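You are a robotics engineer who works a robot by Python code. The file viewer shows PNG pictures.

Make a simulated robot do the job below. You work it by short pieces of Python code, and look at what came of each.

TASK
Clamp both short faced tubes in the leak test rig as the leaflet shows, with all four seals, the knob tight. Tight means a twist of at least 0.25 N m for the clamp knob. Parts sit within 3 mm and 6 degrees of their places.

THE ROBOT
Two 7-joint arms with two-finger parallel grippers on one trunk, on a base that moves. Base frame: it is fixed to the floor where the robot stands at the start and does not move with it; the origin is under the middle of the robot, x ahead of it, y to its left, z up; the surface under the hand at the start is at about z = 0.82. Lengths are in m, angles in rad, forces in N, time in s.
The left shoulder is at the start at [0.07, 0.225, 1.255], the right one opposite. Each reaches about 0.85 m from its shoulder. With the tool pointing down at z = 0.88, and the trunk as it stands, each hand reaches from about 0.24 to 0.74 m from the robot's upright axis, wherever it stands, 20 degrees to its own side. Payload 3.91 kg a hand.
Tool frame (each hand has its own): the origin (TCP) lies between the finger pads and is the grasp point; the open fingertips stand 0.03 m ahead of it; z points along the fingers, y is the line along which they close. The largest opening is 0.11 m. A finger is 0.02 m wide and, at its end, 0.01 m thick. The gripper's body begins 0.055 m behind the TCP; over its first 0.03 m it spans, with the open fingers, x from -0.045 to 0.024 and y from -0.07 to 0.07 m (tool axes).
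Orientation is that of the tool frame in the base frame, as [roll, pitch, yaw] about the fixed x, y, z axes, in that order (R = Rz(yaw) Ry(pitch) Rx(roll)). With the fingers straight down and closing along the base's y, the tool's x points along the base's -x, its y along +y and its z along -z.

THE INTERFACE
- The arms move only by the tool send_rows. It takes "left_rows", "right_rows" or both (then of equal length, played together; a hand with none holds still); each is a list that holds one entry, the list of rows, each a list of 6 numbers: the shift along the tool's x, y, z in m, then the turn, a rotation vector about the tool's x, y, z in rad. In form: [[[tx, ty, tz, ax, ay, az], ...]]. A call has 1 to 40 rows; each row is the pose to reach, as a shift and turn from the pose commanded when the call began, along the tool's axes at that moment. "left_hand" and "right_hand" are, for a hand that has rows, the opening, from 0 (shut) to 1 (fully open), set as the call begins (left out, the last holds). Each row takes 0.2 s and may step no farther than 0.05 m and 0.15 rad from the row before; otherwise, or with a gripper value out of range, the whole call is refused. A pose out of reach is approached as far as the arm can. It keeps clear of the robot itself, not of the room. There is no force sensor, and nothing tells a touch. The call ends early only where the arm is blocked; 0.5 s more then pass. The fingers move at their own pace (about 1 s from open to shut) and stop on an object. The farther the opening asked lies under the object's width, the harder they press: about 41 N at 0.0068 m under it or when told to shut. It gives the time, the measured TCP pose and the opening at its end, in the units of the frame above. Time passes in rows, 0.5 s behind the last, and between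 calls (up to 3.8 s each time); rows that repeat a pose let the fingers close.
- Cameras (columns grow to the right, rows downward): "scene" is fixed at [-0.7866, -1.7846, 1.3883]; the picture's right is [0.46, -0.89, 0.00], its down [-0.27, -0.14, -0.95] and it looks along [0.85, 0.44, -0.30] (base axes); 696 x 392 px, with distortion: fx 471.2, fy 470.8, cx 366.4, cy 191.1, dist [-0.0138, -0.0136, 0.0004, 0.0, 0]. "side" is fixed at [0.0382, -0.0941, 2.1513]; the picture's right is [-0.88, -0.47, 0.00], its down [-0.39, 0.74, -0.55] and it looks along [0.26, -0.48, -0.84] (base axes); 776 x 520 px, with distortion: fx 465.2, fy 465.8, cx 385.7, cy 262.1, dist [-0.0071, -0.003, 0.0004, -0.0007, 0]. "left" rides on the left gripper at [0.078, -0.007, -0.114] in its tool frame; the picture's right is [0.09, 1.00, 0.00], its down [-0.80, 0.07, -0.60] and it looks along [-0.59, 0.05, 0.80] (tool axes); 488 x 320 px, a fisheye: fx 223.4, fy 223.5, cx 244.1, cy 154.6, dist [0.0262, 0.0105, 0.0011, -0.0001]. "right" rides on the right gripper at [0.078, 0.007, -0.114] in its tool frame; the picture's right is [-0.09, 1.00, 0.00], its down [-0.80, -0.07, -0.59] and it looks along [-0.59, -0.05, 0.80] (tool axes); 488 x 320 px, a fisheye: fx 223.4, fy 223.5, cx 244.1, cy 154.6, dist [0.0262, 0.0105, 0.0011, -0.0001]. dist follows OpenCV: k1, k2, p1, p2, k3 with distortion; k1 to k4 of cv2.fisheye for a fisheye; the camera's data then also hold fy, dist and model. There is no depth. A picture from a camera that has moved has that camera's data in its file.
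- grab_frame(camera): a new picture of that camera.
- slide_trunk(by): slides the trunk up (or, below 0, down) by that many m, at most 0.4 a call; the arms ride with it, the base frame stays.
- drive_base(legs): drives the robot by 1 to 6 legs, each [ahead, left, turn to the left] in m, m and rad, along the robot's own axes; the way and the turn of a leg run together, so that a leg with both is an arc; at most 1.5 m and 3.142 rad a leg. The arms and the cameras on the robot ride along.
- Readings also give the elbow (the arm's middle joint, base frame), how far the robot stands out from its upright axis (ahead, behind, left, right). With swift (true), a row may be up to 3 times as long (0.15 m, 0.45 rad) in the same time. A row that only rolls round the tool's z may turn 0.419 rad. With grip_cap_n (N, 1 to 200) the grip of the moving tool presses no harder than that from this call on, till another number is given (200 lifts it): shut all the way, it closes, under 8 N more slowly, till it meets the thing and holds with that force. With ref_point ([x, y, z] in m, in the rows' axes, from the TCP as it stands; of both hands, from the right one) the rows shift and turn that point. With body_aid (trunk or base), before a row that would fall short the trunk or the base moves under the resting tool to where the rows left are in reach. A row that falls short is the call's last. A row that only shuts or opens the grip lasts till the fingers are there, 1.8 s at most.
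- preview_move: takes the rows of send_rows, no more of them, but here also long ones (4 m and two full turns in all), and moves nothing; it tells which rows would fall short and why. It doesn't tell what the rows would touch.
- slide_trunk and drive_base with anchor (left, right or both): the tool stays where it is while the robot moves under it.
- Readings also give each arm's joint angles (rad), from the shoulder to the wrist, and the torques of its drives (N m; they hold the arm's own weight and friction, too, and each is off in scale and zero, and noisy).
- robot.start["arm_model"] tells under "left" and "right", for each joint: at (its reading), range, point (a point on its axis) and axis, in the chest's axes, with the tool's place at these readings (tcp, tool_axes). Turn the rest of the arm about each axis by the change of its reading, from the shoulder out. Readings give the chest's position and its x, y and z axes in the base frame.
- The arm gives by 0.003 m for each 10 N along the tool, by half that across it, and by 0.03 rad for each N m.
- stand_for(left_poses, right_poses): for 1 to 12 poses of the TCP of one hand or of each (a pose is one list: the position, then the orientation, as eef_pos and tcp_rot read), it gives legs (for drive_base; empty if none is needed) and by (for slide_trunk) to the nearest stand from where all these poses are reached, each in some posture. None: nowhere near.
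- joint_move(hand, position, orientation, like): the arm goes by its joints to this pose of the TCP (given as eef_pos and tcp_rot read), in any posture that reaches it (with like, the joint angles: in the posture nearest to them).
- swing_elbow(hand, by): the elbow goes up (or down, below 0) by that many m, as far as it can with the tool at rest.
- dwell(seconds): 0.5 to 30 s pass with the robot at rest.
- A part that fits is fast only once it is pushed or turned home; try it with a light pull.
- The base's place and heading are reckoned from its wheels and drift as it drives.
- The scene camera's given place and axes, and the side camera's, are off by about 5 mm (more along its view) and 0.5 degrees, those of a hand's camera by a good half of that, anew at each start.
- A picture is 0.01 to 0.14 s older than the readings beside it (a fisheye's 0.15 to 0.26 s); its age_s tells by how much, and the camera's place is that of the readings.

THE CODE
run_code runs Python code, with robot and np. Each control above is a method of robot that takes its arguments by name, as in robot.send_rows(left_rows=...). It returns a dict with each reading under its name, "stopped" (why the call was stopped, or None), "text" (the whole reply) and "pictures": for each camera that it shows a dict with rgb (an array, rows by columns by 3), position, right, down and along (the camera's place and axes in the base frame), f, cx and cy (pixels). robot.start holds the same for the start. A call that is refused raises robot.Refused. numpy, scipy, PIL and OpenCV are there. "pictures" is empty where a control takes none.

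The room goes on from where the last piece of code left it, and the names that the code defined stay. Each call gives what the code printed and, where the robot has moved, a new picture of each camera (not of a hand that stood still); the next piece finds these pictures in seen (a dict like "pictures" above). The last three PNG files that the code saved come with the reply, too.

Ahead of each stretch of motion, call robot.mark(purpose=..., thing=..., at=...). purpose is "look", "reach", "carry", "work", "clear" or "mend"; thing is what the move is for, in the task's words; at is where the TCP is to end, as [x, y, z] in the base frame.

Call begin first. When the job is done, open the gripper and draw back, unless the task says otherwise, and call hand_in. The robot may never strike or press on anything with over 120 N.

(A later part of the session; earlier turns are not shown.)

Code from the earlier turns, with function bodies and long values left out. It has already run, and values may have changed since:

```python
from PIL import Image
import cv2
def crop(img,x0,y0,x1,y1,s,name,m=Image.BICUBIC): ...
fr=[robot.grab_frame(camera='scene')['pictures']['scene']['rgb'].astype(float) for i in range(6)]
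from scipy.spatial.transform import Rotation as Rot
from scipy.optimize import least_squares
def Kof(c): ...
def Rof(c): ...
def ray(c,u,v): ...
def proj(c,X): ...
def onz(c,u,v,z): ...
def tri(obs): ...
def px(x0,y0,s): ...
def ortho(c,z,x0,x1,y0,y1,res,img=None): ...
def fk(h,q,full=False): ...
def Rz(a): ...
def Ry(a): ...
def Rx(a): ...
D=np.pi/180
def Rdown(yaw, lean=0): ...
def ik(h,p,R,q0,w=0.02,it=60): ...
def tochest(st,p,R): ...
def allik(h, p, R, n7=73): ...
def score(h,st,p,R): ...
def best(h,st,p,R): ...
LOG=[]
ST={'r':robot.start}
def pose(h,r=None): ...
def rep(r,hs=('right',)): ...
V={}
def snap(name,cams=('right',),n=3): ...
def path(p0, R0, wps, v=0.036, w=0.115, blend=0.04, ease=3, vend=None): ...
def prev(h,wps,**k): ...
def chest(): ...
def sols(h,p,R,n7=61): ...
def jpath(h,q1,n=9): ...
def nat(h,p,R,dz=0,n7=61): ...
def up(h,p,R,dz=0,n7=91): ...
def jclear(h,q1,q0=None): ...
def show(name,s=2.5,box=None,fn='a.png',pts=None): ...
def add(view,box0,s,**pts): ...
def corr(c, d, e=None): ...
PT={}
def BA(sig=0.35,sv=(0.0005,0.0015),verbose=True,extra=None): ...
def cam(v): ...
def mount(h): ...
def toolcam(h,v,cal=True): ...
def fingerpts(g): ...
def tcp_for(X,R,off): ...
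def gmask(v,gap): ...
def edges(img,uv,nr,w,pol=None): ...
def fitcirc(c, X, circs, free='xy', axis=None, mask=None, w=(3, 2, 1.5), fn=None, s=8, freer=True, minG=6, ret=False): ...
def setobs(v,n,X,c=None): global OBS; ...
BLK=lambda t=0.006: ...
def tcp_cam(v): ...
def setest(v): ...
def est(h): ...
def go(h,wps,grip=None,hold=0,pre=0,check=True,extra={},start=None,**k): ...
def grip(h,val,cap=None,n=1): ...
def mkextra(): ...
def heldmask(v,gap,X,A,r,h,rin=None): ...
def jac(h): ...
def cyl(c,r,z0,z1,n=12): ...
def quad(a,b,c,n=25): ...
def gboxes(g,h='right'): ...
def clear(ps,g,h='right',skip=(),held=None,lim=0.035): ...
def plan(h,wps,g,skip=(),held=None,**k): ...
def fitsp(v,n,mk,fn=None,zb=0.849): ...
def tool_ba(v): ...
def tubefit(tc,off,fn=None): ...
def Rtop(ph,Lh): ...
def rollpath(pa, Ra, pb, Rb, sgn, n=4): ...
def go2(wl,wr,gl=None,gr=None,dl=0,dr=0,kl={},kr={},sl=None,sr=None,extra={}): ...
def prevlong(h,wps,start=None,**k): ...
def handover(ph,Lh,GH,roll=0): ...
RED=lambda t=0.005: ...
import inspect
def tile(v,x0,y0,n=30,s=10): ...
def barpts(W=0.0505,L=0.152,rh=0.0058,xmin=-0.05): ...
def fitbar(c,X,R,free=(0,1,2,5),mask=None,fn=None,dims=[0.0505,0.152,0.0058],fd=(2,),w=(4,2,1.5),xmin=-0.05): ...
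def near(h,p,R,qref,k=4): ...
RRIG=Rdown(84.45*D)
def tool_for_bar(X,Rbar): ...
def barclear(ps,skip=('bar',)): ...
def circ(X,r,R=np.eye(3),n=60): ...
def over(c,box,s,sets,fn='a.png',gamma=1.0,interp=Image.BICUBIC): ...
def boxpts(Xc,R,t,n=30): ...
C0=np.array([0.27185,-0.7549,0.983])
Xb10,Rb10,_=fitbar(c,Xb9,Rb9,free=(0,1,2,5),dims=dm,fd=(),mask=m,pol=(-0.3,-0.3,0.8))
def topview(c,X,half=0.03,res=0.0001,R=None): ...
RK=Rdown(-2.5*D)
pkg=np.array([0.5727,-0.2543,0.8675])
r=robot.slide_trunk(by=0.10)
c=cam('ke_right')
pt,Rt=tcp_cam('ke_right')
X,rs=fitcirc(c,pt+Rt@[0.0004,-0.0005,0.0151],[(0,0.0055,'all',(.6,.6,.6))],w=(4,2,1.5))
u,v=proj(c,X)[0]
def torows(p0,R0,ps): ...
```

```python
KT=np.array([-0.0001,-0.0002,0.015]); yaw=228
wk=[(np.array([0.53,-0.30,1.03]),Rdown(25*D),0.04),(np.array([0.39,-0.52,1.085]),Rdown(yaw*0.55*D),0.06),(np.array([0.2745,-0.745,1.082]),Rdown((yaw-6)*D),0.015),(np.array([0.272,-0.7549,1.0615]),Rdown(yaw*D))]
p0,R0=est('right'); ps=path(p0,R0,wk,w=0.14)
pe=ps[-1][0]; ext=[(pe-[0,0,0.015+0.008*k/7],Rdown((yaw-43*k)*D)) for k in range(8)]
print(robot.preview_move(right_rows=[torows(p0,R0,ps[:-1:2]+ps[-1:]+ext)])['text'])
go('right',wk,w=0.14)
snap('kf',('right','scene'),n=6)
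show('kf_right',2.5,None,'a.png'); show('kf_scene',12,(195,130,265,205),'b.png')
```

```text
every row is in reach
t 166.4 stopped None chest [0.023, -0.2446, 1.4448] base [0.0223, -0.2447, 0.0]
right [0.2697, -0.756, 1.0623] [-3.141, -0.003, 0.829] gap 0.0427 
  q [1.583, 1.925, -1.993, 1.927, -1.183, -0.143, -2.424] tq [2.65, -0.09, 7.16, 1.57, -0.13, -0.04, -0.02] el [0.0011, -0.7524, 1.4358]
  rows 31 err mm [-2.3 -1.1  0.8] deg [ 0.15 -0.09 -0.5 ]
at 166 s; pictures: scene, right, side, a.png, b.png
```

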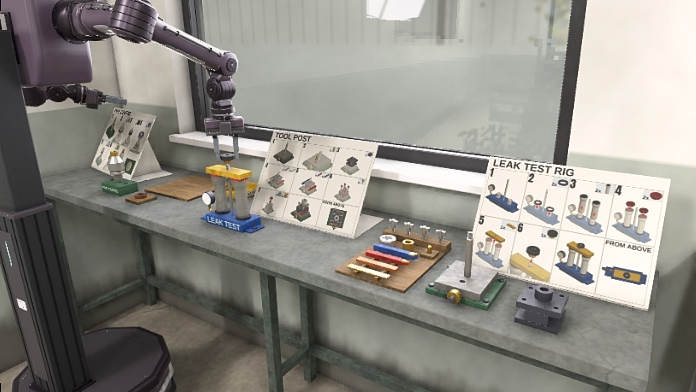

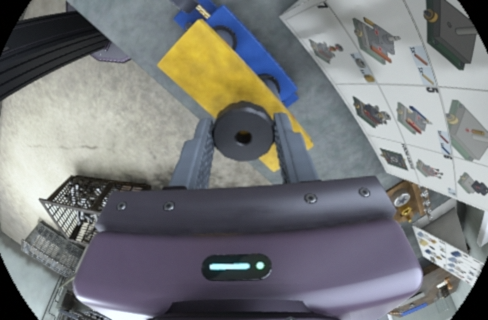

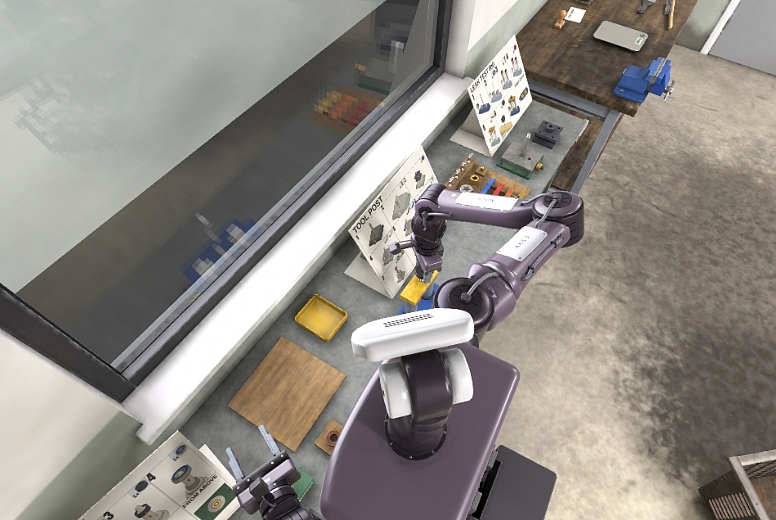

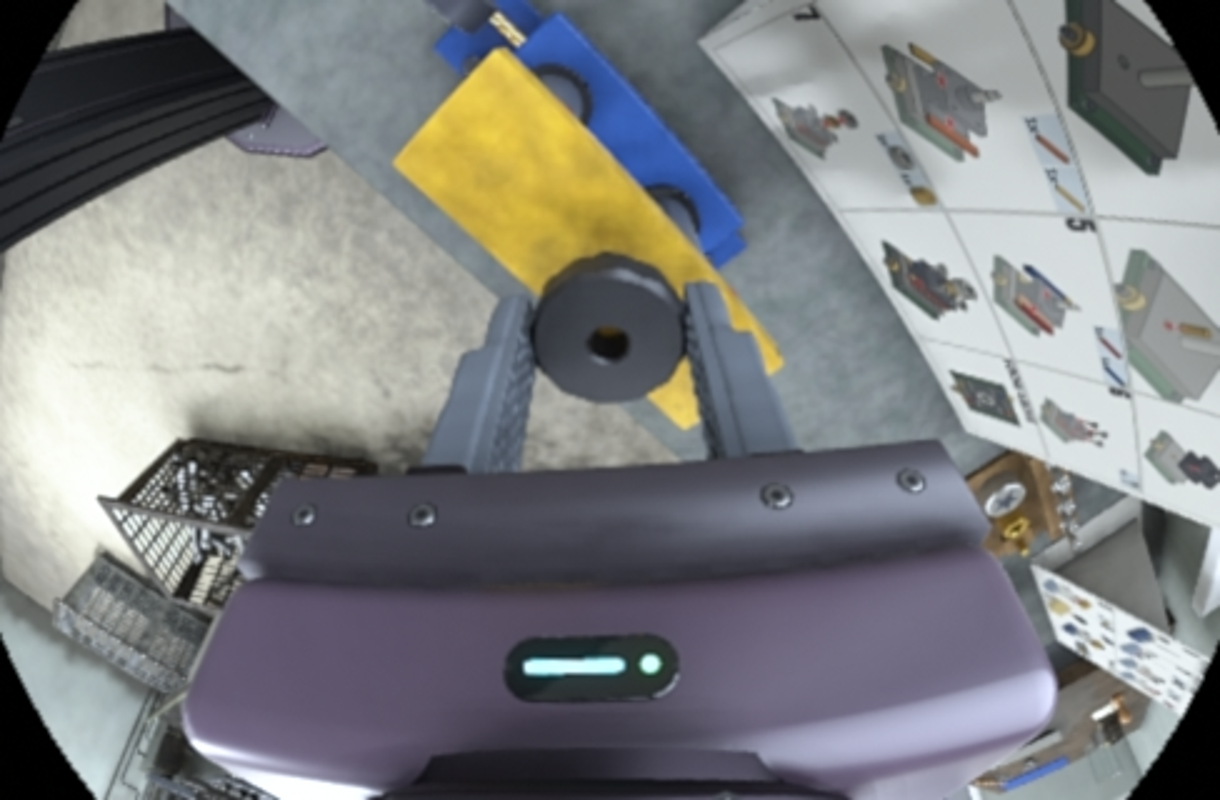

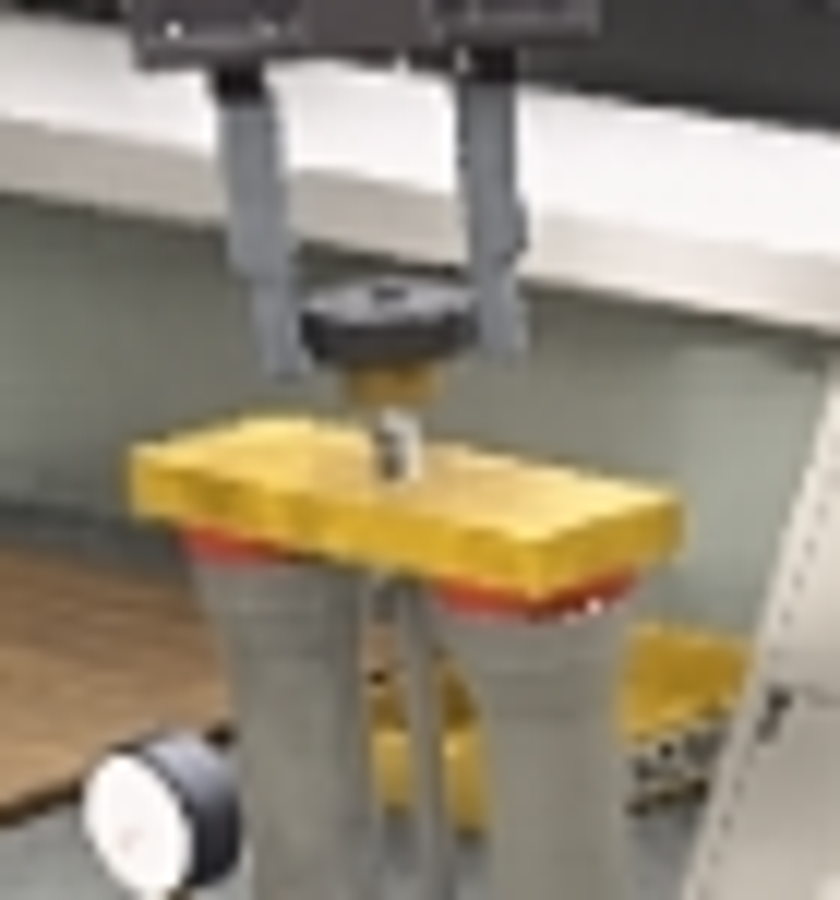

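```python
def fitbox(c,X,R,mask,free=(0,1,2,5),t=0.016,W=0.05,L=0.152,ft=False,w=(4,2,1.5),fn=None,pol=(-0.5,-0.3,1.0)):
    X=np.array(X,float)
    cb=R.T@(c['position']-X)
    P=[];N=[];low=[]
    for s in(-1,1):
        lo=s*cb[1]>W/2
        for x in np.arange(-L/2+0.004,L/2-0.003,0.003): P.append([x,s*W/2,0]);N.append([0,s,0]);low.append(lo)
        lo=s*cb[0]>L/2
        for y in np.arange(-W/2+0.003,W/2-0.002,0.002): P.append([s*L/2,y,0]);N.append([s,0,0]);low.append(lo)
    P=np.array(P);N=np.array(N,float);low=np.array(low,float)
    model=lambda X,R,t:X+(P+np.outer(low,[0,0,t]))@R.T
    for ww in w:
        Pw=model(X,R,t); uv=proj(c,Pw); T=np.cross(N,[0,0,1.])@R.T
        tg=proj(c,Pw+T*1e-4)-uv; nr=np.stack([tg[:,1],-tg[:,0]],1); nr/=np.linalg.norm(nr,axis=1)[:,None]
        nr*=np.sign(((proj(c,Pw+N@R.T*1e-4)-uv)*nr).sum(1))[:,None]
        e,g=edges(c['rgb'],uv,nr,ww,pol)
        ok=(g>12)&(e[:,1]>2)&~mask[np.clip(np.round(uv[:,1]).astype(int),0,319),np.clip(np.round(uv[:,0]).astype(int),0,487)]
        def un(x):
            d=np.zeros(6); d[list(free)]=x[:len(free)]
            return X+R@d[:3],R@Rot.from_rotvec(d[3:]).as_matrix(),t+(x[-1] if ft else 0)
        f=lambda x:((proj(c,model(*un(x)))-e)*nr).sum(1)[ok]
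        so=least_squares(f,np.zeros(len(free)+ft),x_scale=0.001,loss='cauchy',f_scale=0.4); X,R,t=un(so.x)
    print('  box',X,'rpy',np.round(Rot.from_matrix(R).as_euler('xyz')/D,2),'t',round(t*1000,1),'med',np.median(np.abs(so.fun)).round(2),ok.sum())
    if fn:
        al=proj(c,model(X,R,t)); x0,y0=np.maximum(al.min(0).astype(int)-12,0); x1,y1=al.max(0).astype(int)+12; s=6
        im=np.array(Image.fromarray(c['rgb'][y0:y1,x0:x1]).resize((int((x1-x0)*s),int((y1-y0)*s)),Image.BICUBIC))
        for q,col in ((al,(0,255,0)),(e[ok],(255,0,255))):
            for u,v in q: cv2.circle(im,(int(round((u-x0+.5)*s-.5)),int(round((v-y0+.5)*s-.5))),1,col,-1)
        Image.fromarray(im).save(fn)
    return X,R,t
def knobmask(v,gap=0.0427):
    m=gmask(v,gap).astype(np.uint8); tc=toolcam('right',v)
    q=np.vstack([proj(tc,circ([0,0,z],0.0235)) for z in(0.015,0.028)]); cv2.fillConvexPoly(m,cv2.convexHull(q.astype(np.int32)),1); return m>0
def knobrel(v,fn=None):
    c=cam(v); pt,Rt=tcp_cam(v); m=knobmask(v)
    Xk,_=fitcirc(c,pt+Rt@KT,[(0,0.0058,'all',(.6,.6,.6))],w=(3,2,1.5),ret=True)
    Xq,Rq,t=fitbox(c,[0.272,-0.7549,0.999],RRIG,m,fn=fn)
    Xq2,Rq2,t2=fitbox(c,Xq,Rq,m,ft=True,w=(1.5,))
    print('tcp',pt,'knob in tool',Rt.T@(Xk-pt),'bar-knob mm',np.round((Xq-Xk)*1000,1),np.round((Xq2-Xk)*1000,1))
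    return pt,Rt,Xk,Xq,Rq
pt,Rt,Xk,Xq,Rq=knobrel('kf_right','a.png')
print('stud rel. to bar hole when released'); c_=cam('bi_right'); show('bi_right',15,(222,118,266,162),'b.png'); print(proj(c_,Xb10))
```

```text
box [ 0.2719 -0.7537  1.0006] rpy [-180.      0.    -95.34] t 16.0 med 0.06 87
  box [ 0.272  -0.7537  1.0007] rpy [-180.      0.    -95.34] t 15.6 med 0.05 87
tcp [ 0.2708 -0.7564  1.0619] knob in tool [0.0006 0.0001 0.015 ] bar-knob mm [  0.6   2.2 -46.4] [  0.7   2.2 -46.2]
stud rel. to bar hole when released
[[243.3349 140.3542]]
at 166 s; pictures: a.png, b.png
```

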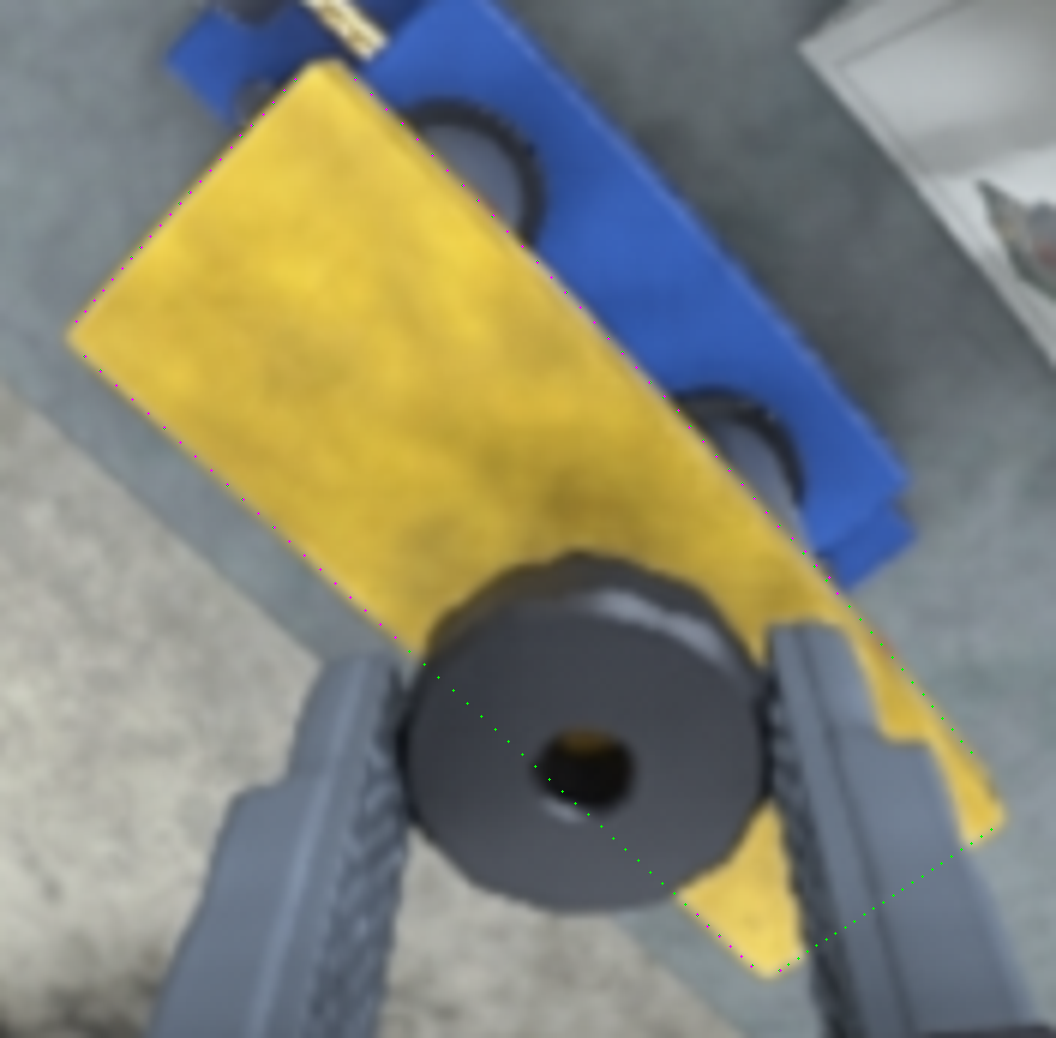

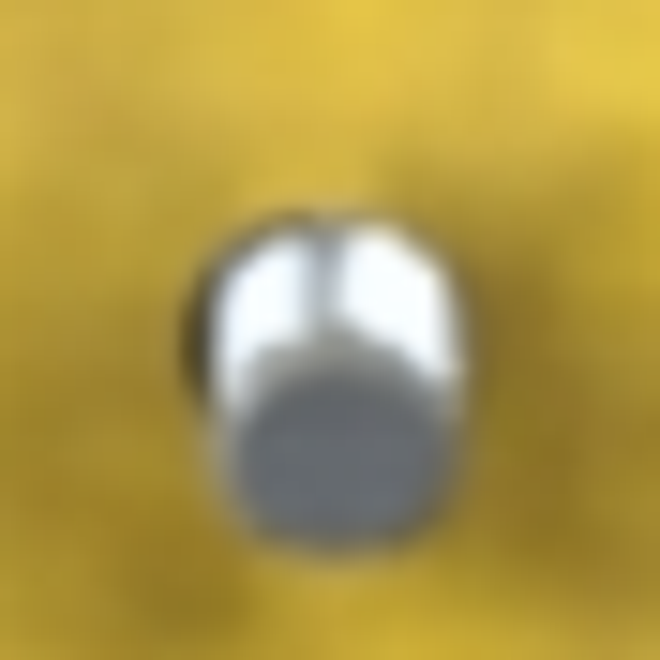

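```python
KT=np.array([0.0001,-0.0001,0.015]); RK1=Rdown(228*D)
Sx=Xq+[-0.0007,0,0]
go('right',[(np.r_[Sx[:2],Xq[2]+0.0155+0.023+0.0025]-RK1@KT,RK1)],start=(pt,Rt),v=0.003,ease=2)
snap('kg',('right','scene'),n=6)
pt,Rt,Xk,Xq,Rq=knobrel('kg_right','a.png')
print('stud-knob mm',(Xq+[-0.0007,0,0]-(pt+Rt@KT))*1000)
show('kg_scene',20,(208,145,248,185),'b.png')
```

```text
t 168.1 stopped None chest [0.0225, -0.2457, 1.4441] base [0.0223, -0.2447, 0.0]
right [0.2708, -0.7544, 1.0556] [3.141, 0.004, 0.845] gap 0.0427 
  q [1.573, 1.906, -2.007, 1.927, -1.162, -0.152, -2.426] tq [2.24, -1.17, 6.68, 3.1, 0.08, 0.55, 0.04] el [0.0102, -0.7566, 1.4349]
  rows 3 err mm [-0.4 -0.5 -1. ] deg [-0.19  0.13  0.42]
  box [ 0.273  -0.7537  0.9993] rpy [-180.      0.    -94.71] t 16.0 med 0.06 85
  box [ 0.2731 -0.7537  0.9995] rpy [-180.      0.    -94.71] t 15.6 med 0.06 85
tcp [ 0.2725 -0.7534  1.0551] knob in tool [0.0007 0.0001 0.015 ] bar-knob mm [  0.1  -0.7 -40.8] [  0.2  -0.8 -40.6]
stud-knob mm [ -0.0738  -0.445  -40.8155]
at 168 s; pictures: scene, right, side, a.png, b.png
```

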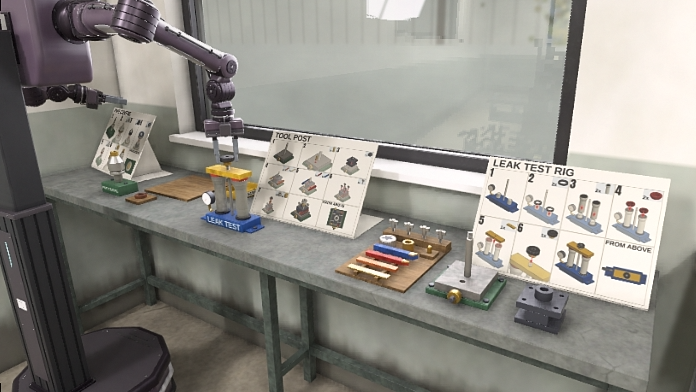

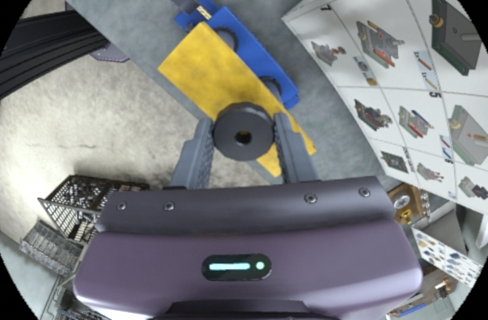

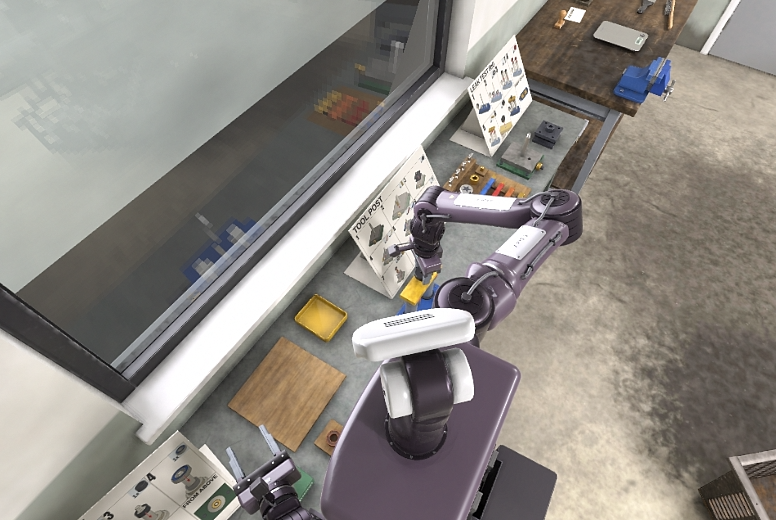

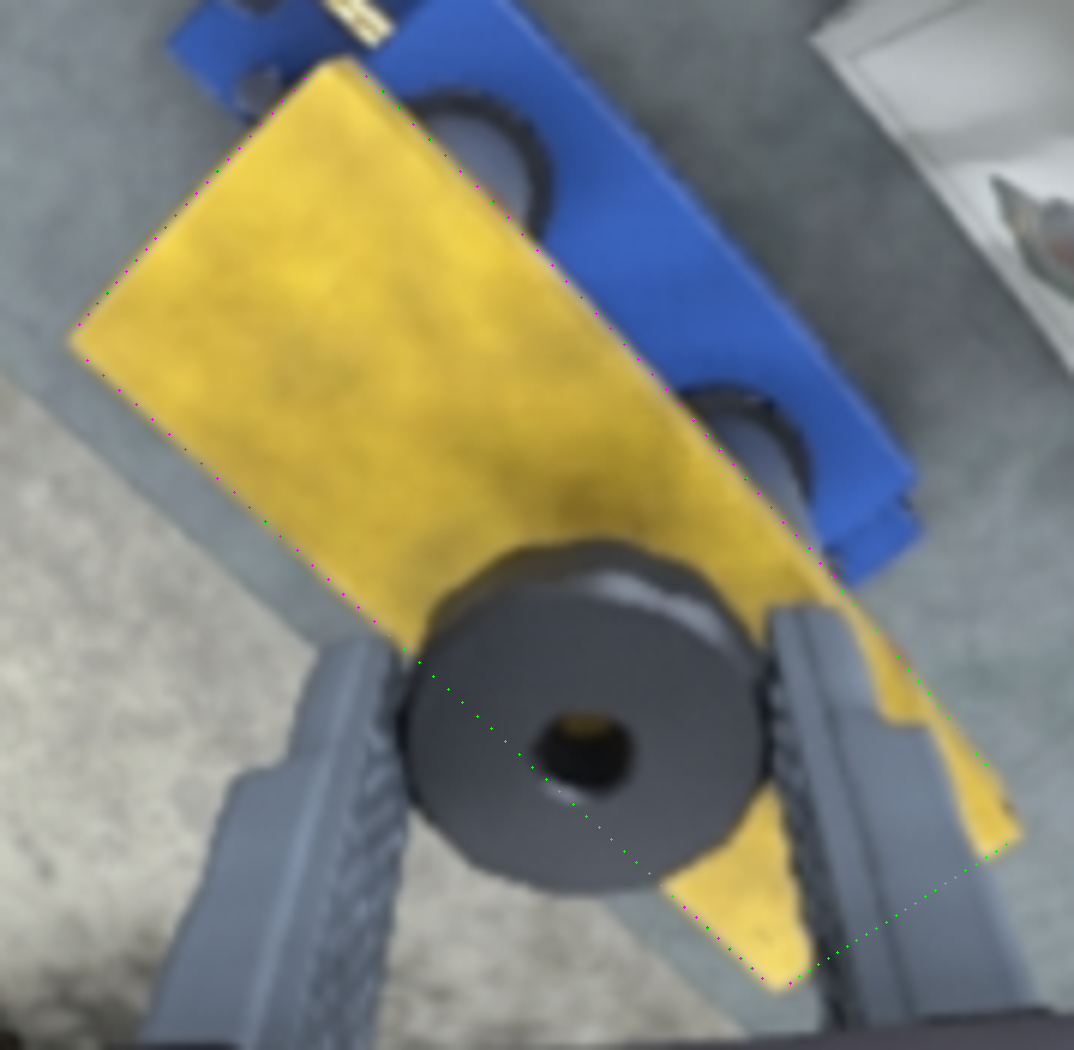

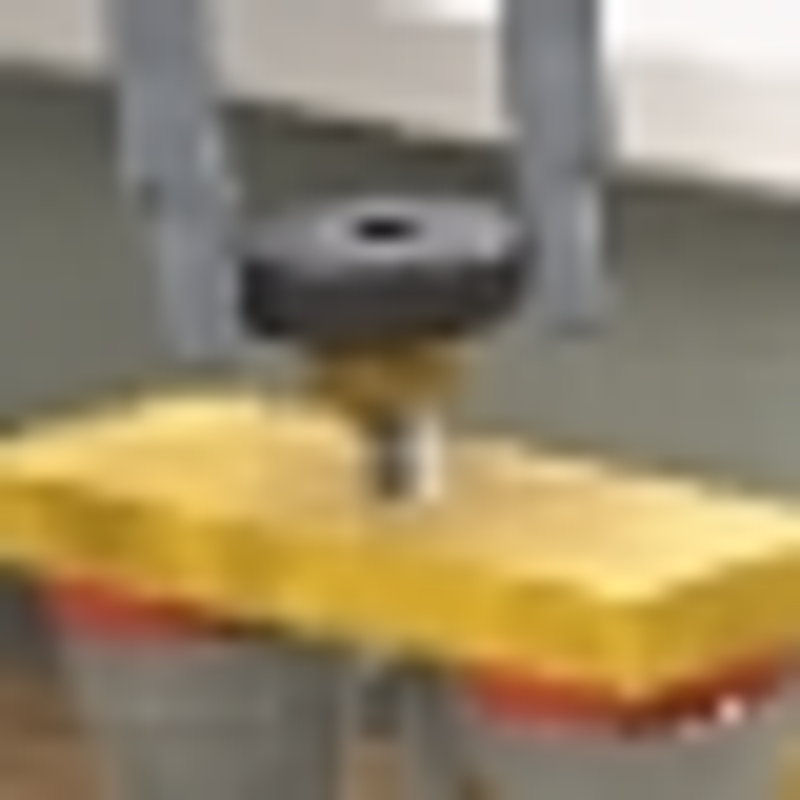

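```python
pa,Ra=ST['aim_right']
go('right',[(pa+[0,-0.0004,-0.0075],Ra)],start=(pa,Ra),v=0.002,ease=1)
snap('kh',('right','scene'),n=6)
pt,Rt,Xk,Xq,Rq=knobrel('kh_right','a.png')
print('stud-knob mm',(Xq+[-0.0007,0,0]-(pt+Rt@KT))*1000)
show('kh_scene',20,(208,145,248,185),'b.png')
```

```text
t 169.2 stopped None chest [0.0227, -0.2457, 1.4439] base [0.0223, -0.2447, 0.0]
right [0.2716, -0.7542, 1.0465] [3.14, 0.004, 0.846] gap 0.0427 
  q [1.599, 1.902, -2.054, 1.911, -1.14, -0.162, -2.436] tq [2.43, -0.61, 6.44, 3.43, 0.06, 0.78, -0.05] el [0.0099, -0.7573, 1.4343]
  rows 4 err mm [ 0.4  0.1 -2.6] deg [-0.23  0.08  0.47]
  box [ 0.2728 -0.7555  0.9987] rpy [180.     0.   -95.41] t 16.0 med 0.05 82
  box [ 0.2728 -0.7555  0.9987] rpy [-180.      0.    -95.41] t 16.1 med 0.05 82
tcp [ 0.2718 -0.7559  1.0466] knob in tool [0.0007 0.0001 0.015 ] bar-knob mm [  0.5   0.  -32.8] [  0.5   0.  -32.9]
stud-knob mm [  0.3663   0.3576 -32.8239]
at 169 s; pictures: scene, right, side, a.png, b.png
```

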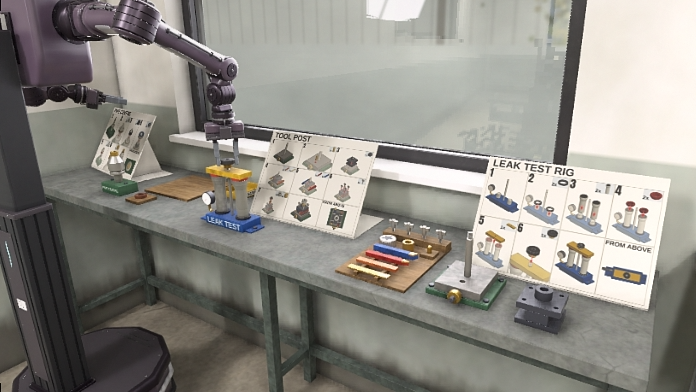

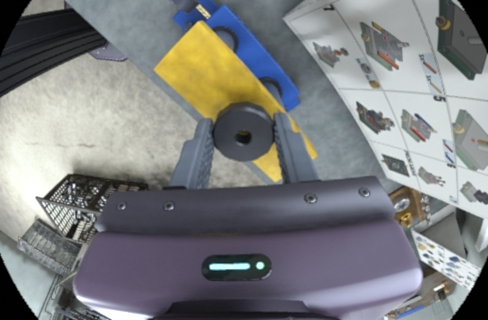

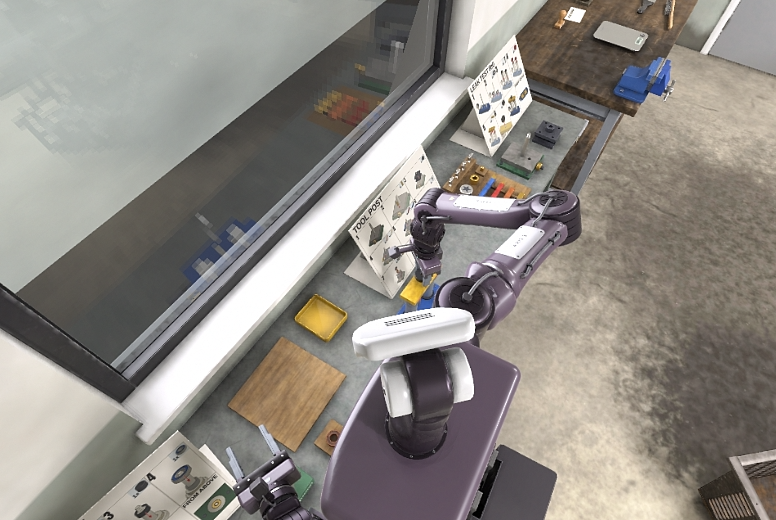

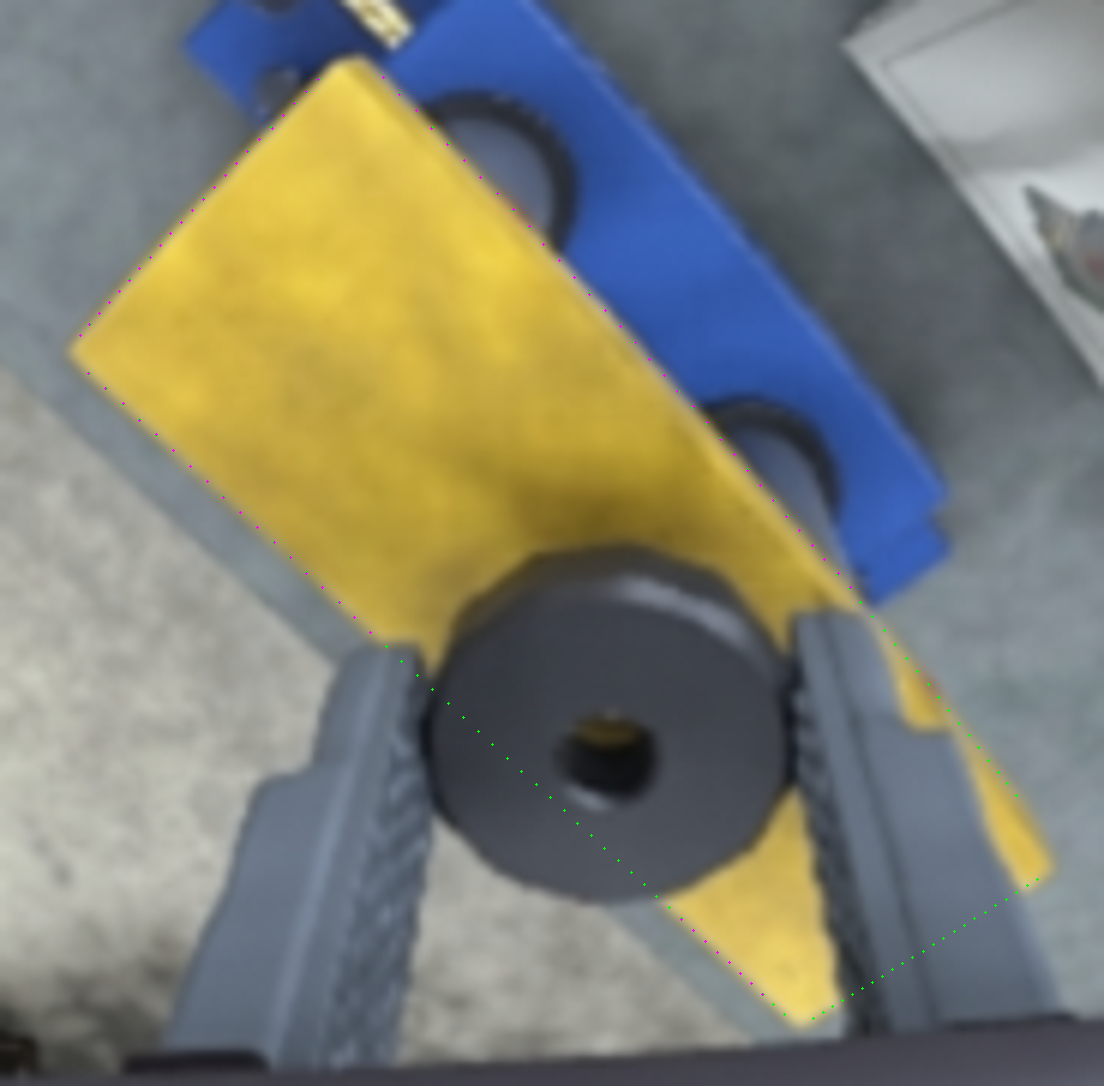

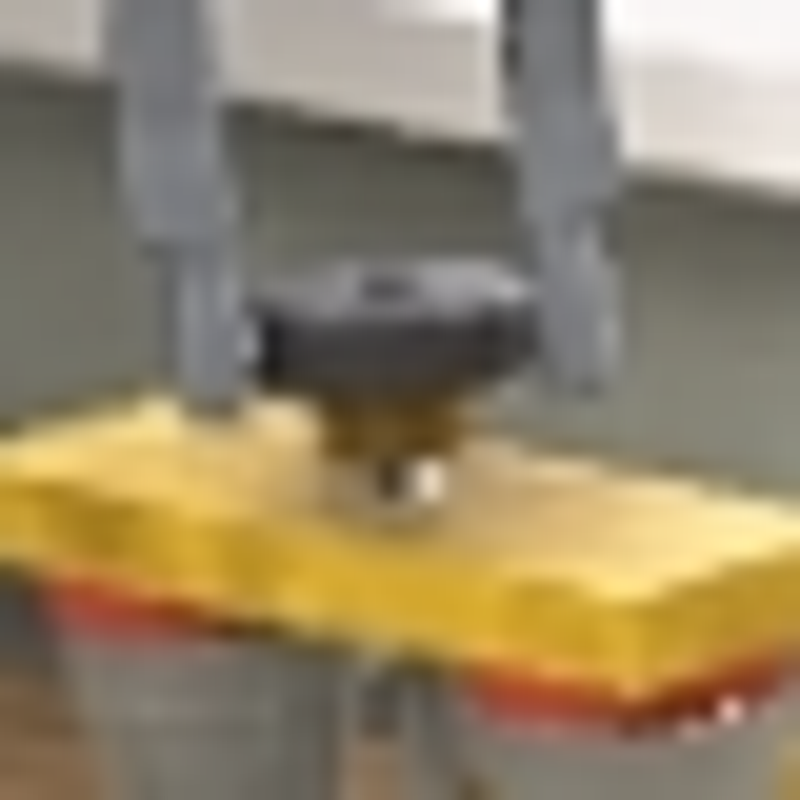

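```python
pa,Ra=ST['aim_right']
go('right',[(pa+[0.0002,0.0002,-0.006],Ra)],start=(pa,Ra),v=0.002,ease=1)
snap('ki',('right','scene'),n=6)
pt,Rt,Xk,Xq,Rq=knobrel('ki_right')
print('stud-knob mm',(Xq+[-0.0007,0,0]-(pt+Rt@KT))*1000)
show('ki_scene',20,(208,145,248,185),'b.png')
```

```text
t 170.1 stopped None chest [0.0214, -0.2457, 1.4453] base [0.0223, -0.2447, 0.0]
right [0.2711, -0.7555, 1.0464] [3.141, 0.004, 0.845] gap 0.0427 
  q [1.595, 1.895, -2.056, 1.904, -1.134, -0.159, -2.436] tq [0.51, -2.21, 2.98, 4.2, 0.38, 1.63, -0.03] el [0.0118, -0.756, 1.4341]
  rows 4 err mm [-0.3 -1.4  3.3] deg [-0.19  0.13  0.42]
  box [ 0.2724 -0.7544  1.0007] rpy [180.     0.   -95.21] t 16.0 med 0.05 82
  box [ 0.2724 -0.7544  1.0006] rpy [-180.      0.    -95.21] t 16.1 med 0.05 82
tcp [ 0.2713 -0.7555  1.0472] knob in tool [0.0006 0.0003 0.015 ] bar-knob mm [  0.5   0.8 -31.6] [  0.5   0.9 -31.6]
stud-knob mm [  0.4767   0.9938 -31.5657]
at 170 s; pictures: scene, side, b.png
```

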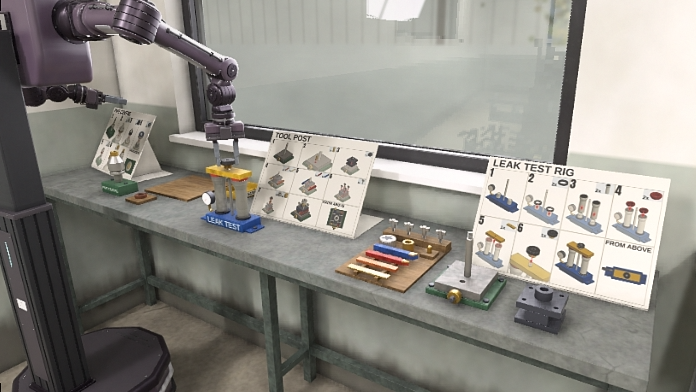

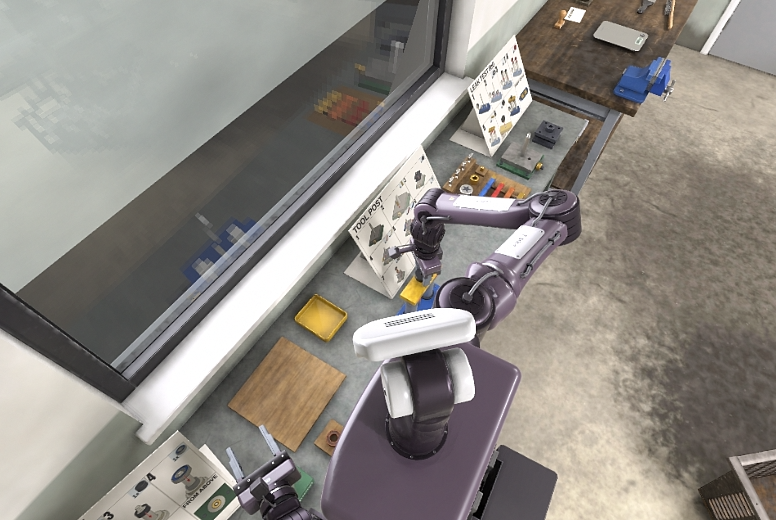

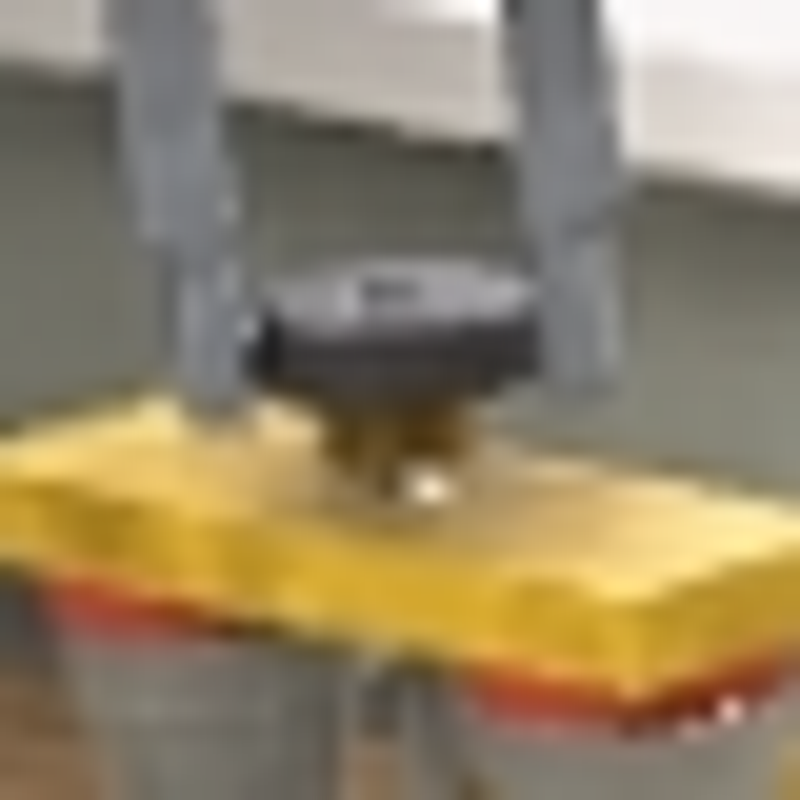

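```python
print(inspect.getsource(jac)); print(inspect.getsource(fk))
def wrench(r1,r0):
    q=np.array(r1['right_joint angles']); J=jac('right',q); dt=np.array(r1['right_joint torques'])-np.array(r0['right_joint torques'])
    return J,dt
J,dt=wrench(LOG[-1],LOG[-2]); print(np.round(J,3),dt)
print('F only',np.linalg.lstsq(J[:3].T,dt,rcond=None)[0],'full',np.linalg.lstsq(J.T,dt,rcond=None)[0])
J,dt=wrench(LOG[-1],LOG[-4]); print('F only',np.linalg.lstsq(J[:3].T,dt,rcond=None)[0],'full',np.linalg.lstsq(J.T,dt,rcond=None)[0])
```

```text
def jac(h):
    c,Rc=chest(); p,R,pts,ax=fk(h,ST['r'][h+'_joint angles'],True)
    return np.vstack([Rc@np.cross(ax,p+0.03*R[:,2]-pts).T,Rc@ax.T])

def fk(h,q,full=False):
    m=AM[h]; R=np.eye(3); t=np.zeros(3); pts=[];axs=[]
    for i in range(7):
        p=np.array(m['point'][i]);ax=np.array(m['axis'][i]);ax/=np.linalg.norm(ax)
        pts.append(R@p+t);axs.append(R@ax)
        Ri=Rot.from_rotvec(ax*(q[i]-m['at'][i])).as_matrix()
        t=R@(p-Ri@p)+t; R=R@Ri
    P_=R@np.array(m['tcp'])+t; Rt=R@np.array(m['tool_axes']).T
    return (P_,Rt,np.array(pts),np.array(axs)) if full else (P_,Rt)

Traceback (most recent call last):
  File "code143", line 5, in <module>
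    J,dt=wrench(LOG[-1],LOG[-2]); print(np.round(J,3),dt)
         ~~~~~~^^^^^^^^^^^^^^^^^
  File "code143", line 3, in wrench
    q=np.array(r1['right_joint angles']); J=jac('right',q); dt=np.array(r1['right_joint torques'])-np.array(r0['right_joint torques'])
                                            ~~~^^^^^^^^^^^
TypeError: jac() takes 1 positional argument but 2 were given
at 170 s; pictures: none, as the robot has not moved
```

```python
def force(r0):
    J=jac('right'); dt=np.array(ST['r']['right_joint torques'])-np.array(r0['right_joint torques'])
    print('dt',dt,'force on hand',-np.round(np.linalg.lstsq(J[:3].T,dt,rcond=None)[0],1))
RF=LOG[-4]; print(RF['clock'])
force(LOG[-2]); force(RF); print(np.round(jac('right'),3))
```

```text
166.4
dt [-1.92 -1.6  -3.46  0.77  0.32  0.85  0.02] force on hand [-2.4 -3.5 15.4]
dt [-2.14 -2.12 -4.18  2.63  0.51  1.67 -0.01] force on hand [-2.3 -7.8 16.1]
[[ 0.427 -0.287  0.403  0.058  0.292  0.005  0.   ]
 [ 0.001 -0.169 -0.137  0.406 -0.006  0.22   0.   ]
 [ 0.181 -0.008  0.263  0.04   0.001 -0.001 -0.   ]
 [ 0.001  0.027 -0.317  0.418 -0.021  1.     0.002]
 [-1.    -0.001 -0.948 -0.148 -0.988 -0.022 -0.006]
 [ 0.001 -1.    -0.008  0.896 -0.153  0.002 -1.   ]]
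at 170 s; pictures: none, as the robot has not moved
```

```python
def roll(ang,dw=(0,0,0),step=0.3,hand=None,cap=None,hold=0,preview=False):
    pa,Ra=ST['aim_right']; sh=Ra.T@np.array(dw,float)
    N=1
    while True:
        k=np.arange(1,N+1); inc=np.minimum(1,np.minimum(k,N+1-k)/2.2)
        if inc.sum()*step>=abs(ang): break
        N+=1
    f=np.cumsum(inc)/inc.sum()
    rows=[[float(sh[0]*min(1,(i+1)/2)),float(sh[1]*min(1,(i+1)/2)),float(sh[2]*x),0.,0.,float(ang*x)] for i,x in enumerate(f)]
    rows+=[rows[-1]]*hold
    t=robot.preview_move(right_rows=[rows])['text']
    if preview or 'every row is in reach' not in t: print(len(rows),t); return
    kw={'right_rows':[rows]}
    if hand is not None: kw['right_hand']=float(hand)
    if cap: kw['grip_cap_n']=cap
    r=robot.send_rows(**kw); rep(r); ST['aim_right']=(pa+np.array(dw,float),Ra@Rz(ang)); print('  rows',len(rows)); return r
robot.mark(purpose='work',thing='clamp knob',at=[0.2715,-0.755,1.038])
roll(np.pi,dw=(0,-0.0005,0))
snap('kj',('right','scene'),n=6)
pt,Rt,Xk,Xq,Rq=knobrel('kj_right','a.png'); force(RF)
show('kj_scene',20,(208,145,248,185),'b.png')
```

```text
t 172.9 stopped None chest [0.021, -0.2441, 1.447] base [0.0223, -0.2447, 0.0]
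right [0.2728, -0.7543, 1.0445] [-3.141, -0.002, -2.294] gap 0.0427 
  q [1.766, 1.923, -2.178, 1.89, -1.187, -0.195, 0.677] tq [0.16, -1.92, 4.31, 2.85, 0.1, 0.46, 0.03] el [0.0085, -0.7536, 1.4158]
  rows 12
  box [ 0.2736 -0.7534  0.999 ] rpy [-180.      0.    -99.33] t 16.0 med 0.1 79
  box [ 0.2738 -0.7534  0.9987] rpy [-180.      0.    -99.35] t 16.7 med 0.1 79
tcp [ 0.2734 -0.7531  1.0446] knob in tool [ 0.0003 -0.0005  0.015 ] bar-knob mm [  0.1   0.3 -30.7] [  0.3   0.3 -31. ]
dt [-2.49 -1.83 -2.85  1.28  0.23  0.5   0.05] force on hand [-2.3 -4.4 13. ]
at 173 s; pictures: scene, right, side, a.png, b.png
```

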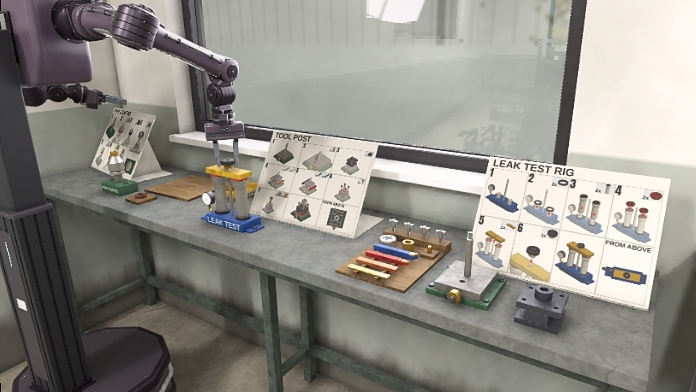

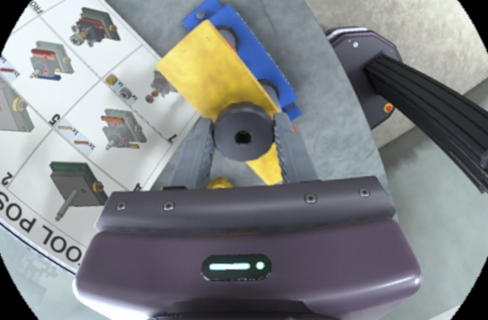

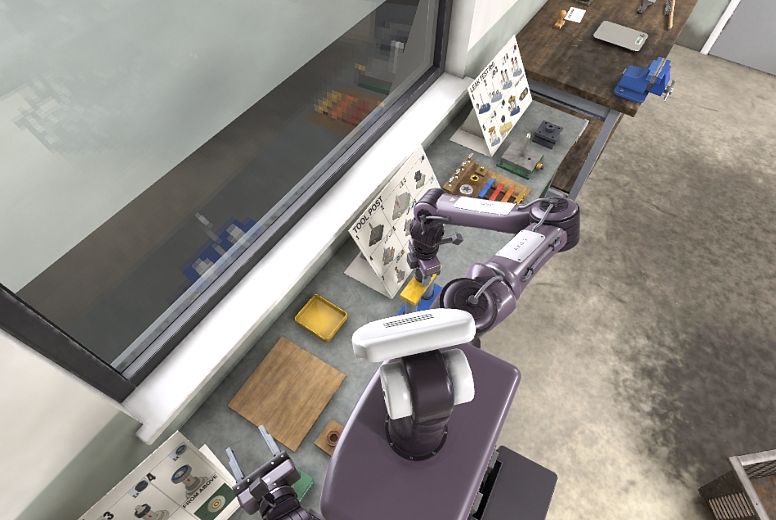

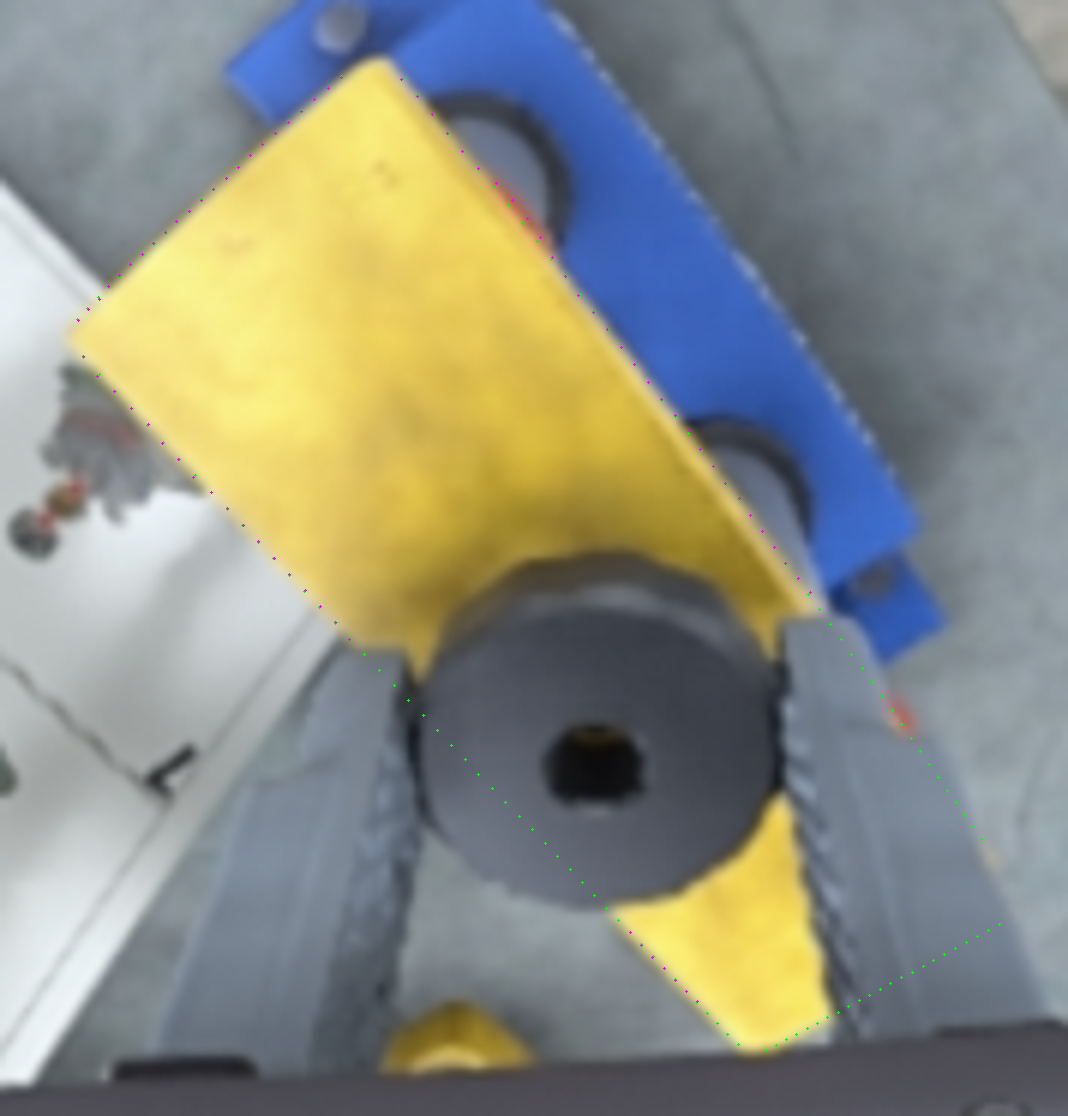

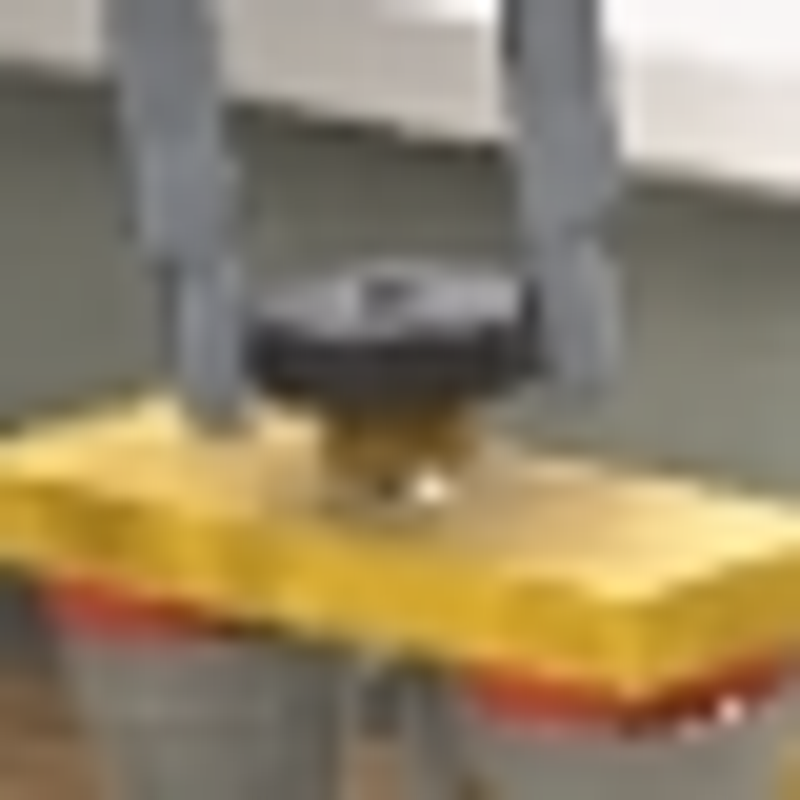

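```python
fr=snap('kk',('right',),n=6); print(fr['clock'],fr['pictures']['right'].get('age_s'),fr.get('right_tcp_rot'),fr.get('right_joint angles'),fr.get('right_joint torques'))
pt,Rt,Xk,Xq,Rq=knobrel('kk_right','a.png')
print(np.abs(V['kk_right']['rgb'].astype(float)-V['kj_right']['rgb']).mean())
```

```text
Traceback (most recent call last):
  File "code146", line 1, in <module>
    fr=snap('kk',('right',),n=6); print(fr['clock'],fr['pictures']['right'].get('age_s'),fr.get('right_tcp_rot'),fr.get('right_joint angles'),fr.get('right_joint torques'))
                                        ~~^^^^^^^^^
KeyError: 'clock'
at 173 s; pictures: none, as the robot has not moved
```

```python
print(fr.keys(),fr['text'][:400],fr['pictures']['right'].get('age_s'))
pt,Rt,Xk,Xq,Rq=knobrel('kk_right','a.png')
print(np.abs(V['kk_right']['rgb'].astype(float)-V['kj_right']['rgb']).mean())
c=cam('kk_right')
over(c,(120,0,340,200),5,[(np.array([PT[k] for k in('rgFL','rgFR','rgNR','rgNL')]),(255,0,0)),(circ([0.2765,-0.7072,0.856],0.023),(0,255,0)),(circ([0.2672,-0.8026,0.856],0.023),(0,255,0)),(boxpts(C0,RRIG,0.016),(0,255,255))],fn='b.png')
```

```text
dict_keys(['stopped', 'text', 'taken', 'pictures']) taken 0.226
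  box [ 0.2737 -0.7534  0.999 ] rpy [-180.      0.    -99.32] t 16.0 med 0.1 79
  box [ 0.2738 -0.7534  0.9986] rpy [-180.      0.    -99.34] t 16.8 med 0.1 79
tcp [ 0.2734 -0.7532  1.0446] knob in tool [ 0.0003 -0.0005  0.015 ] bar-knob mm [  0.1   0.3 -30.7] [  0.3   0.3 -31. ]
1.127061987704918
at 173 s; pictures: a.png, b.png
```

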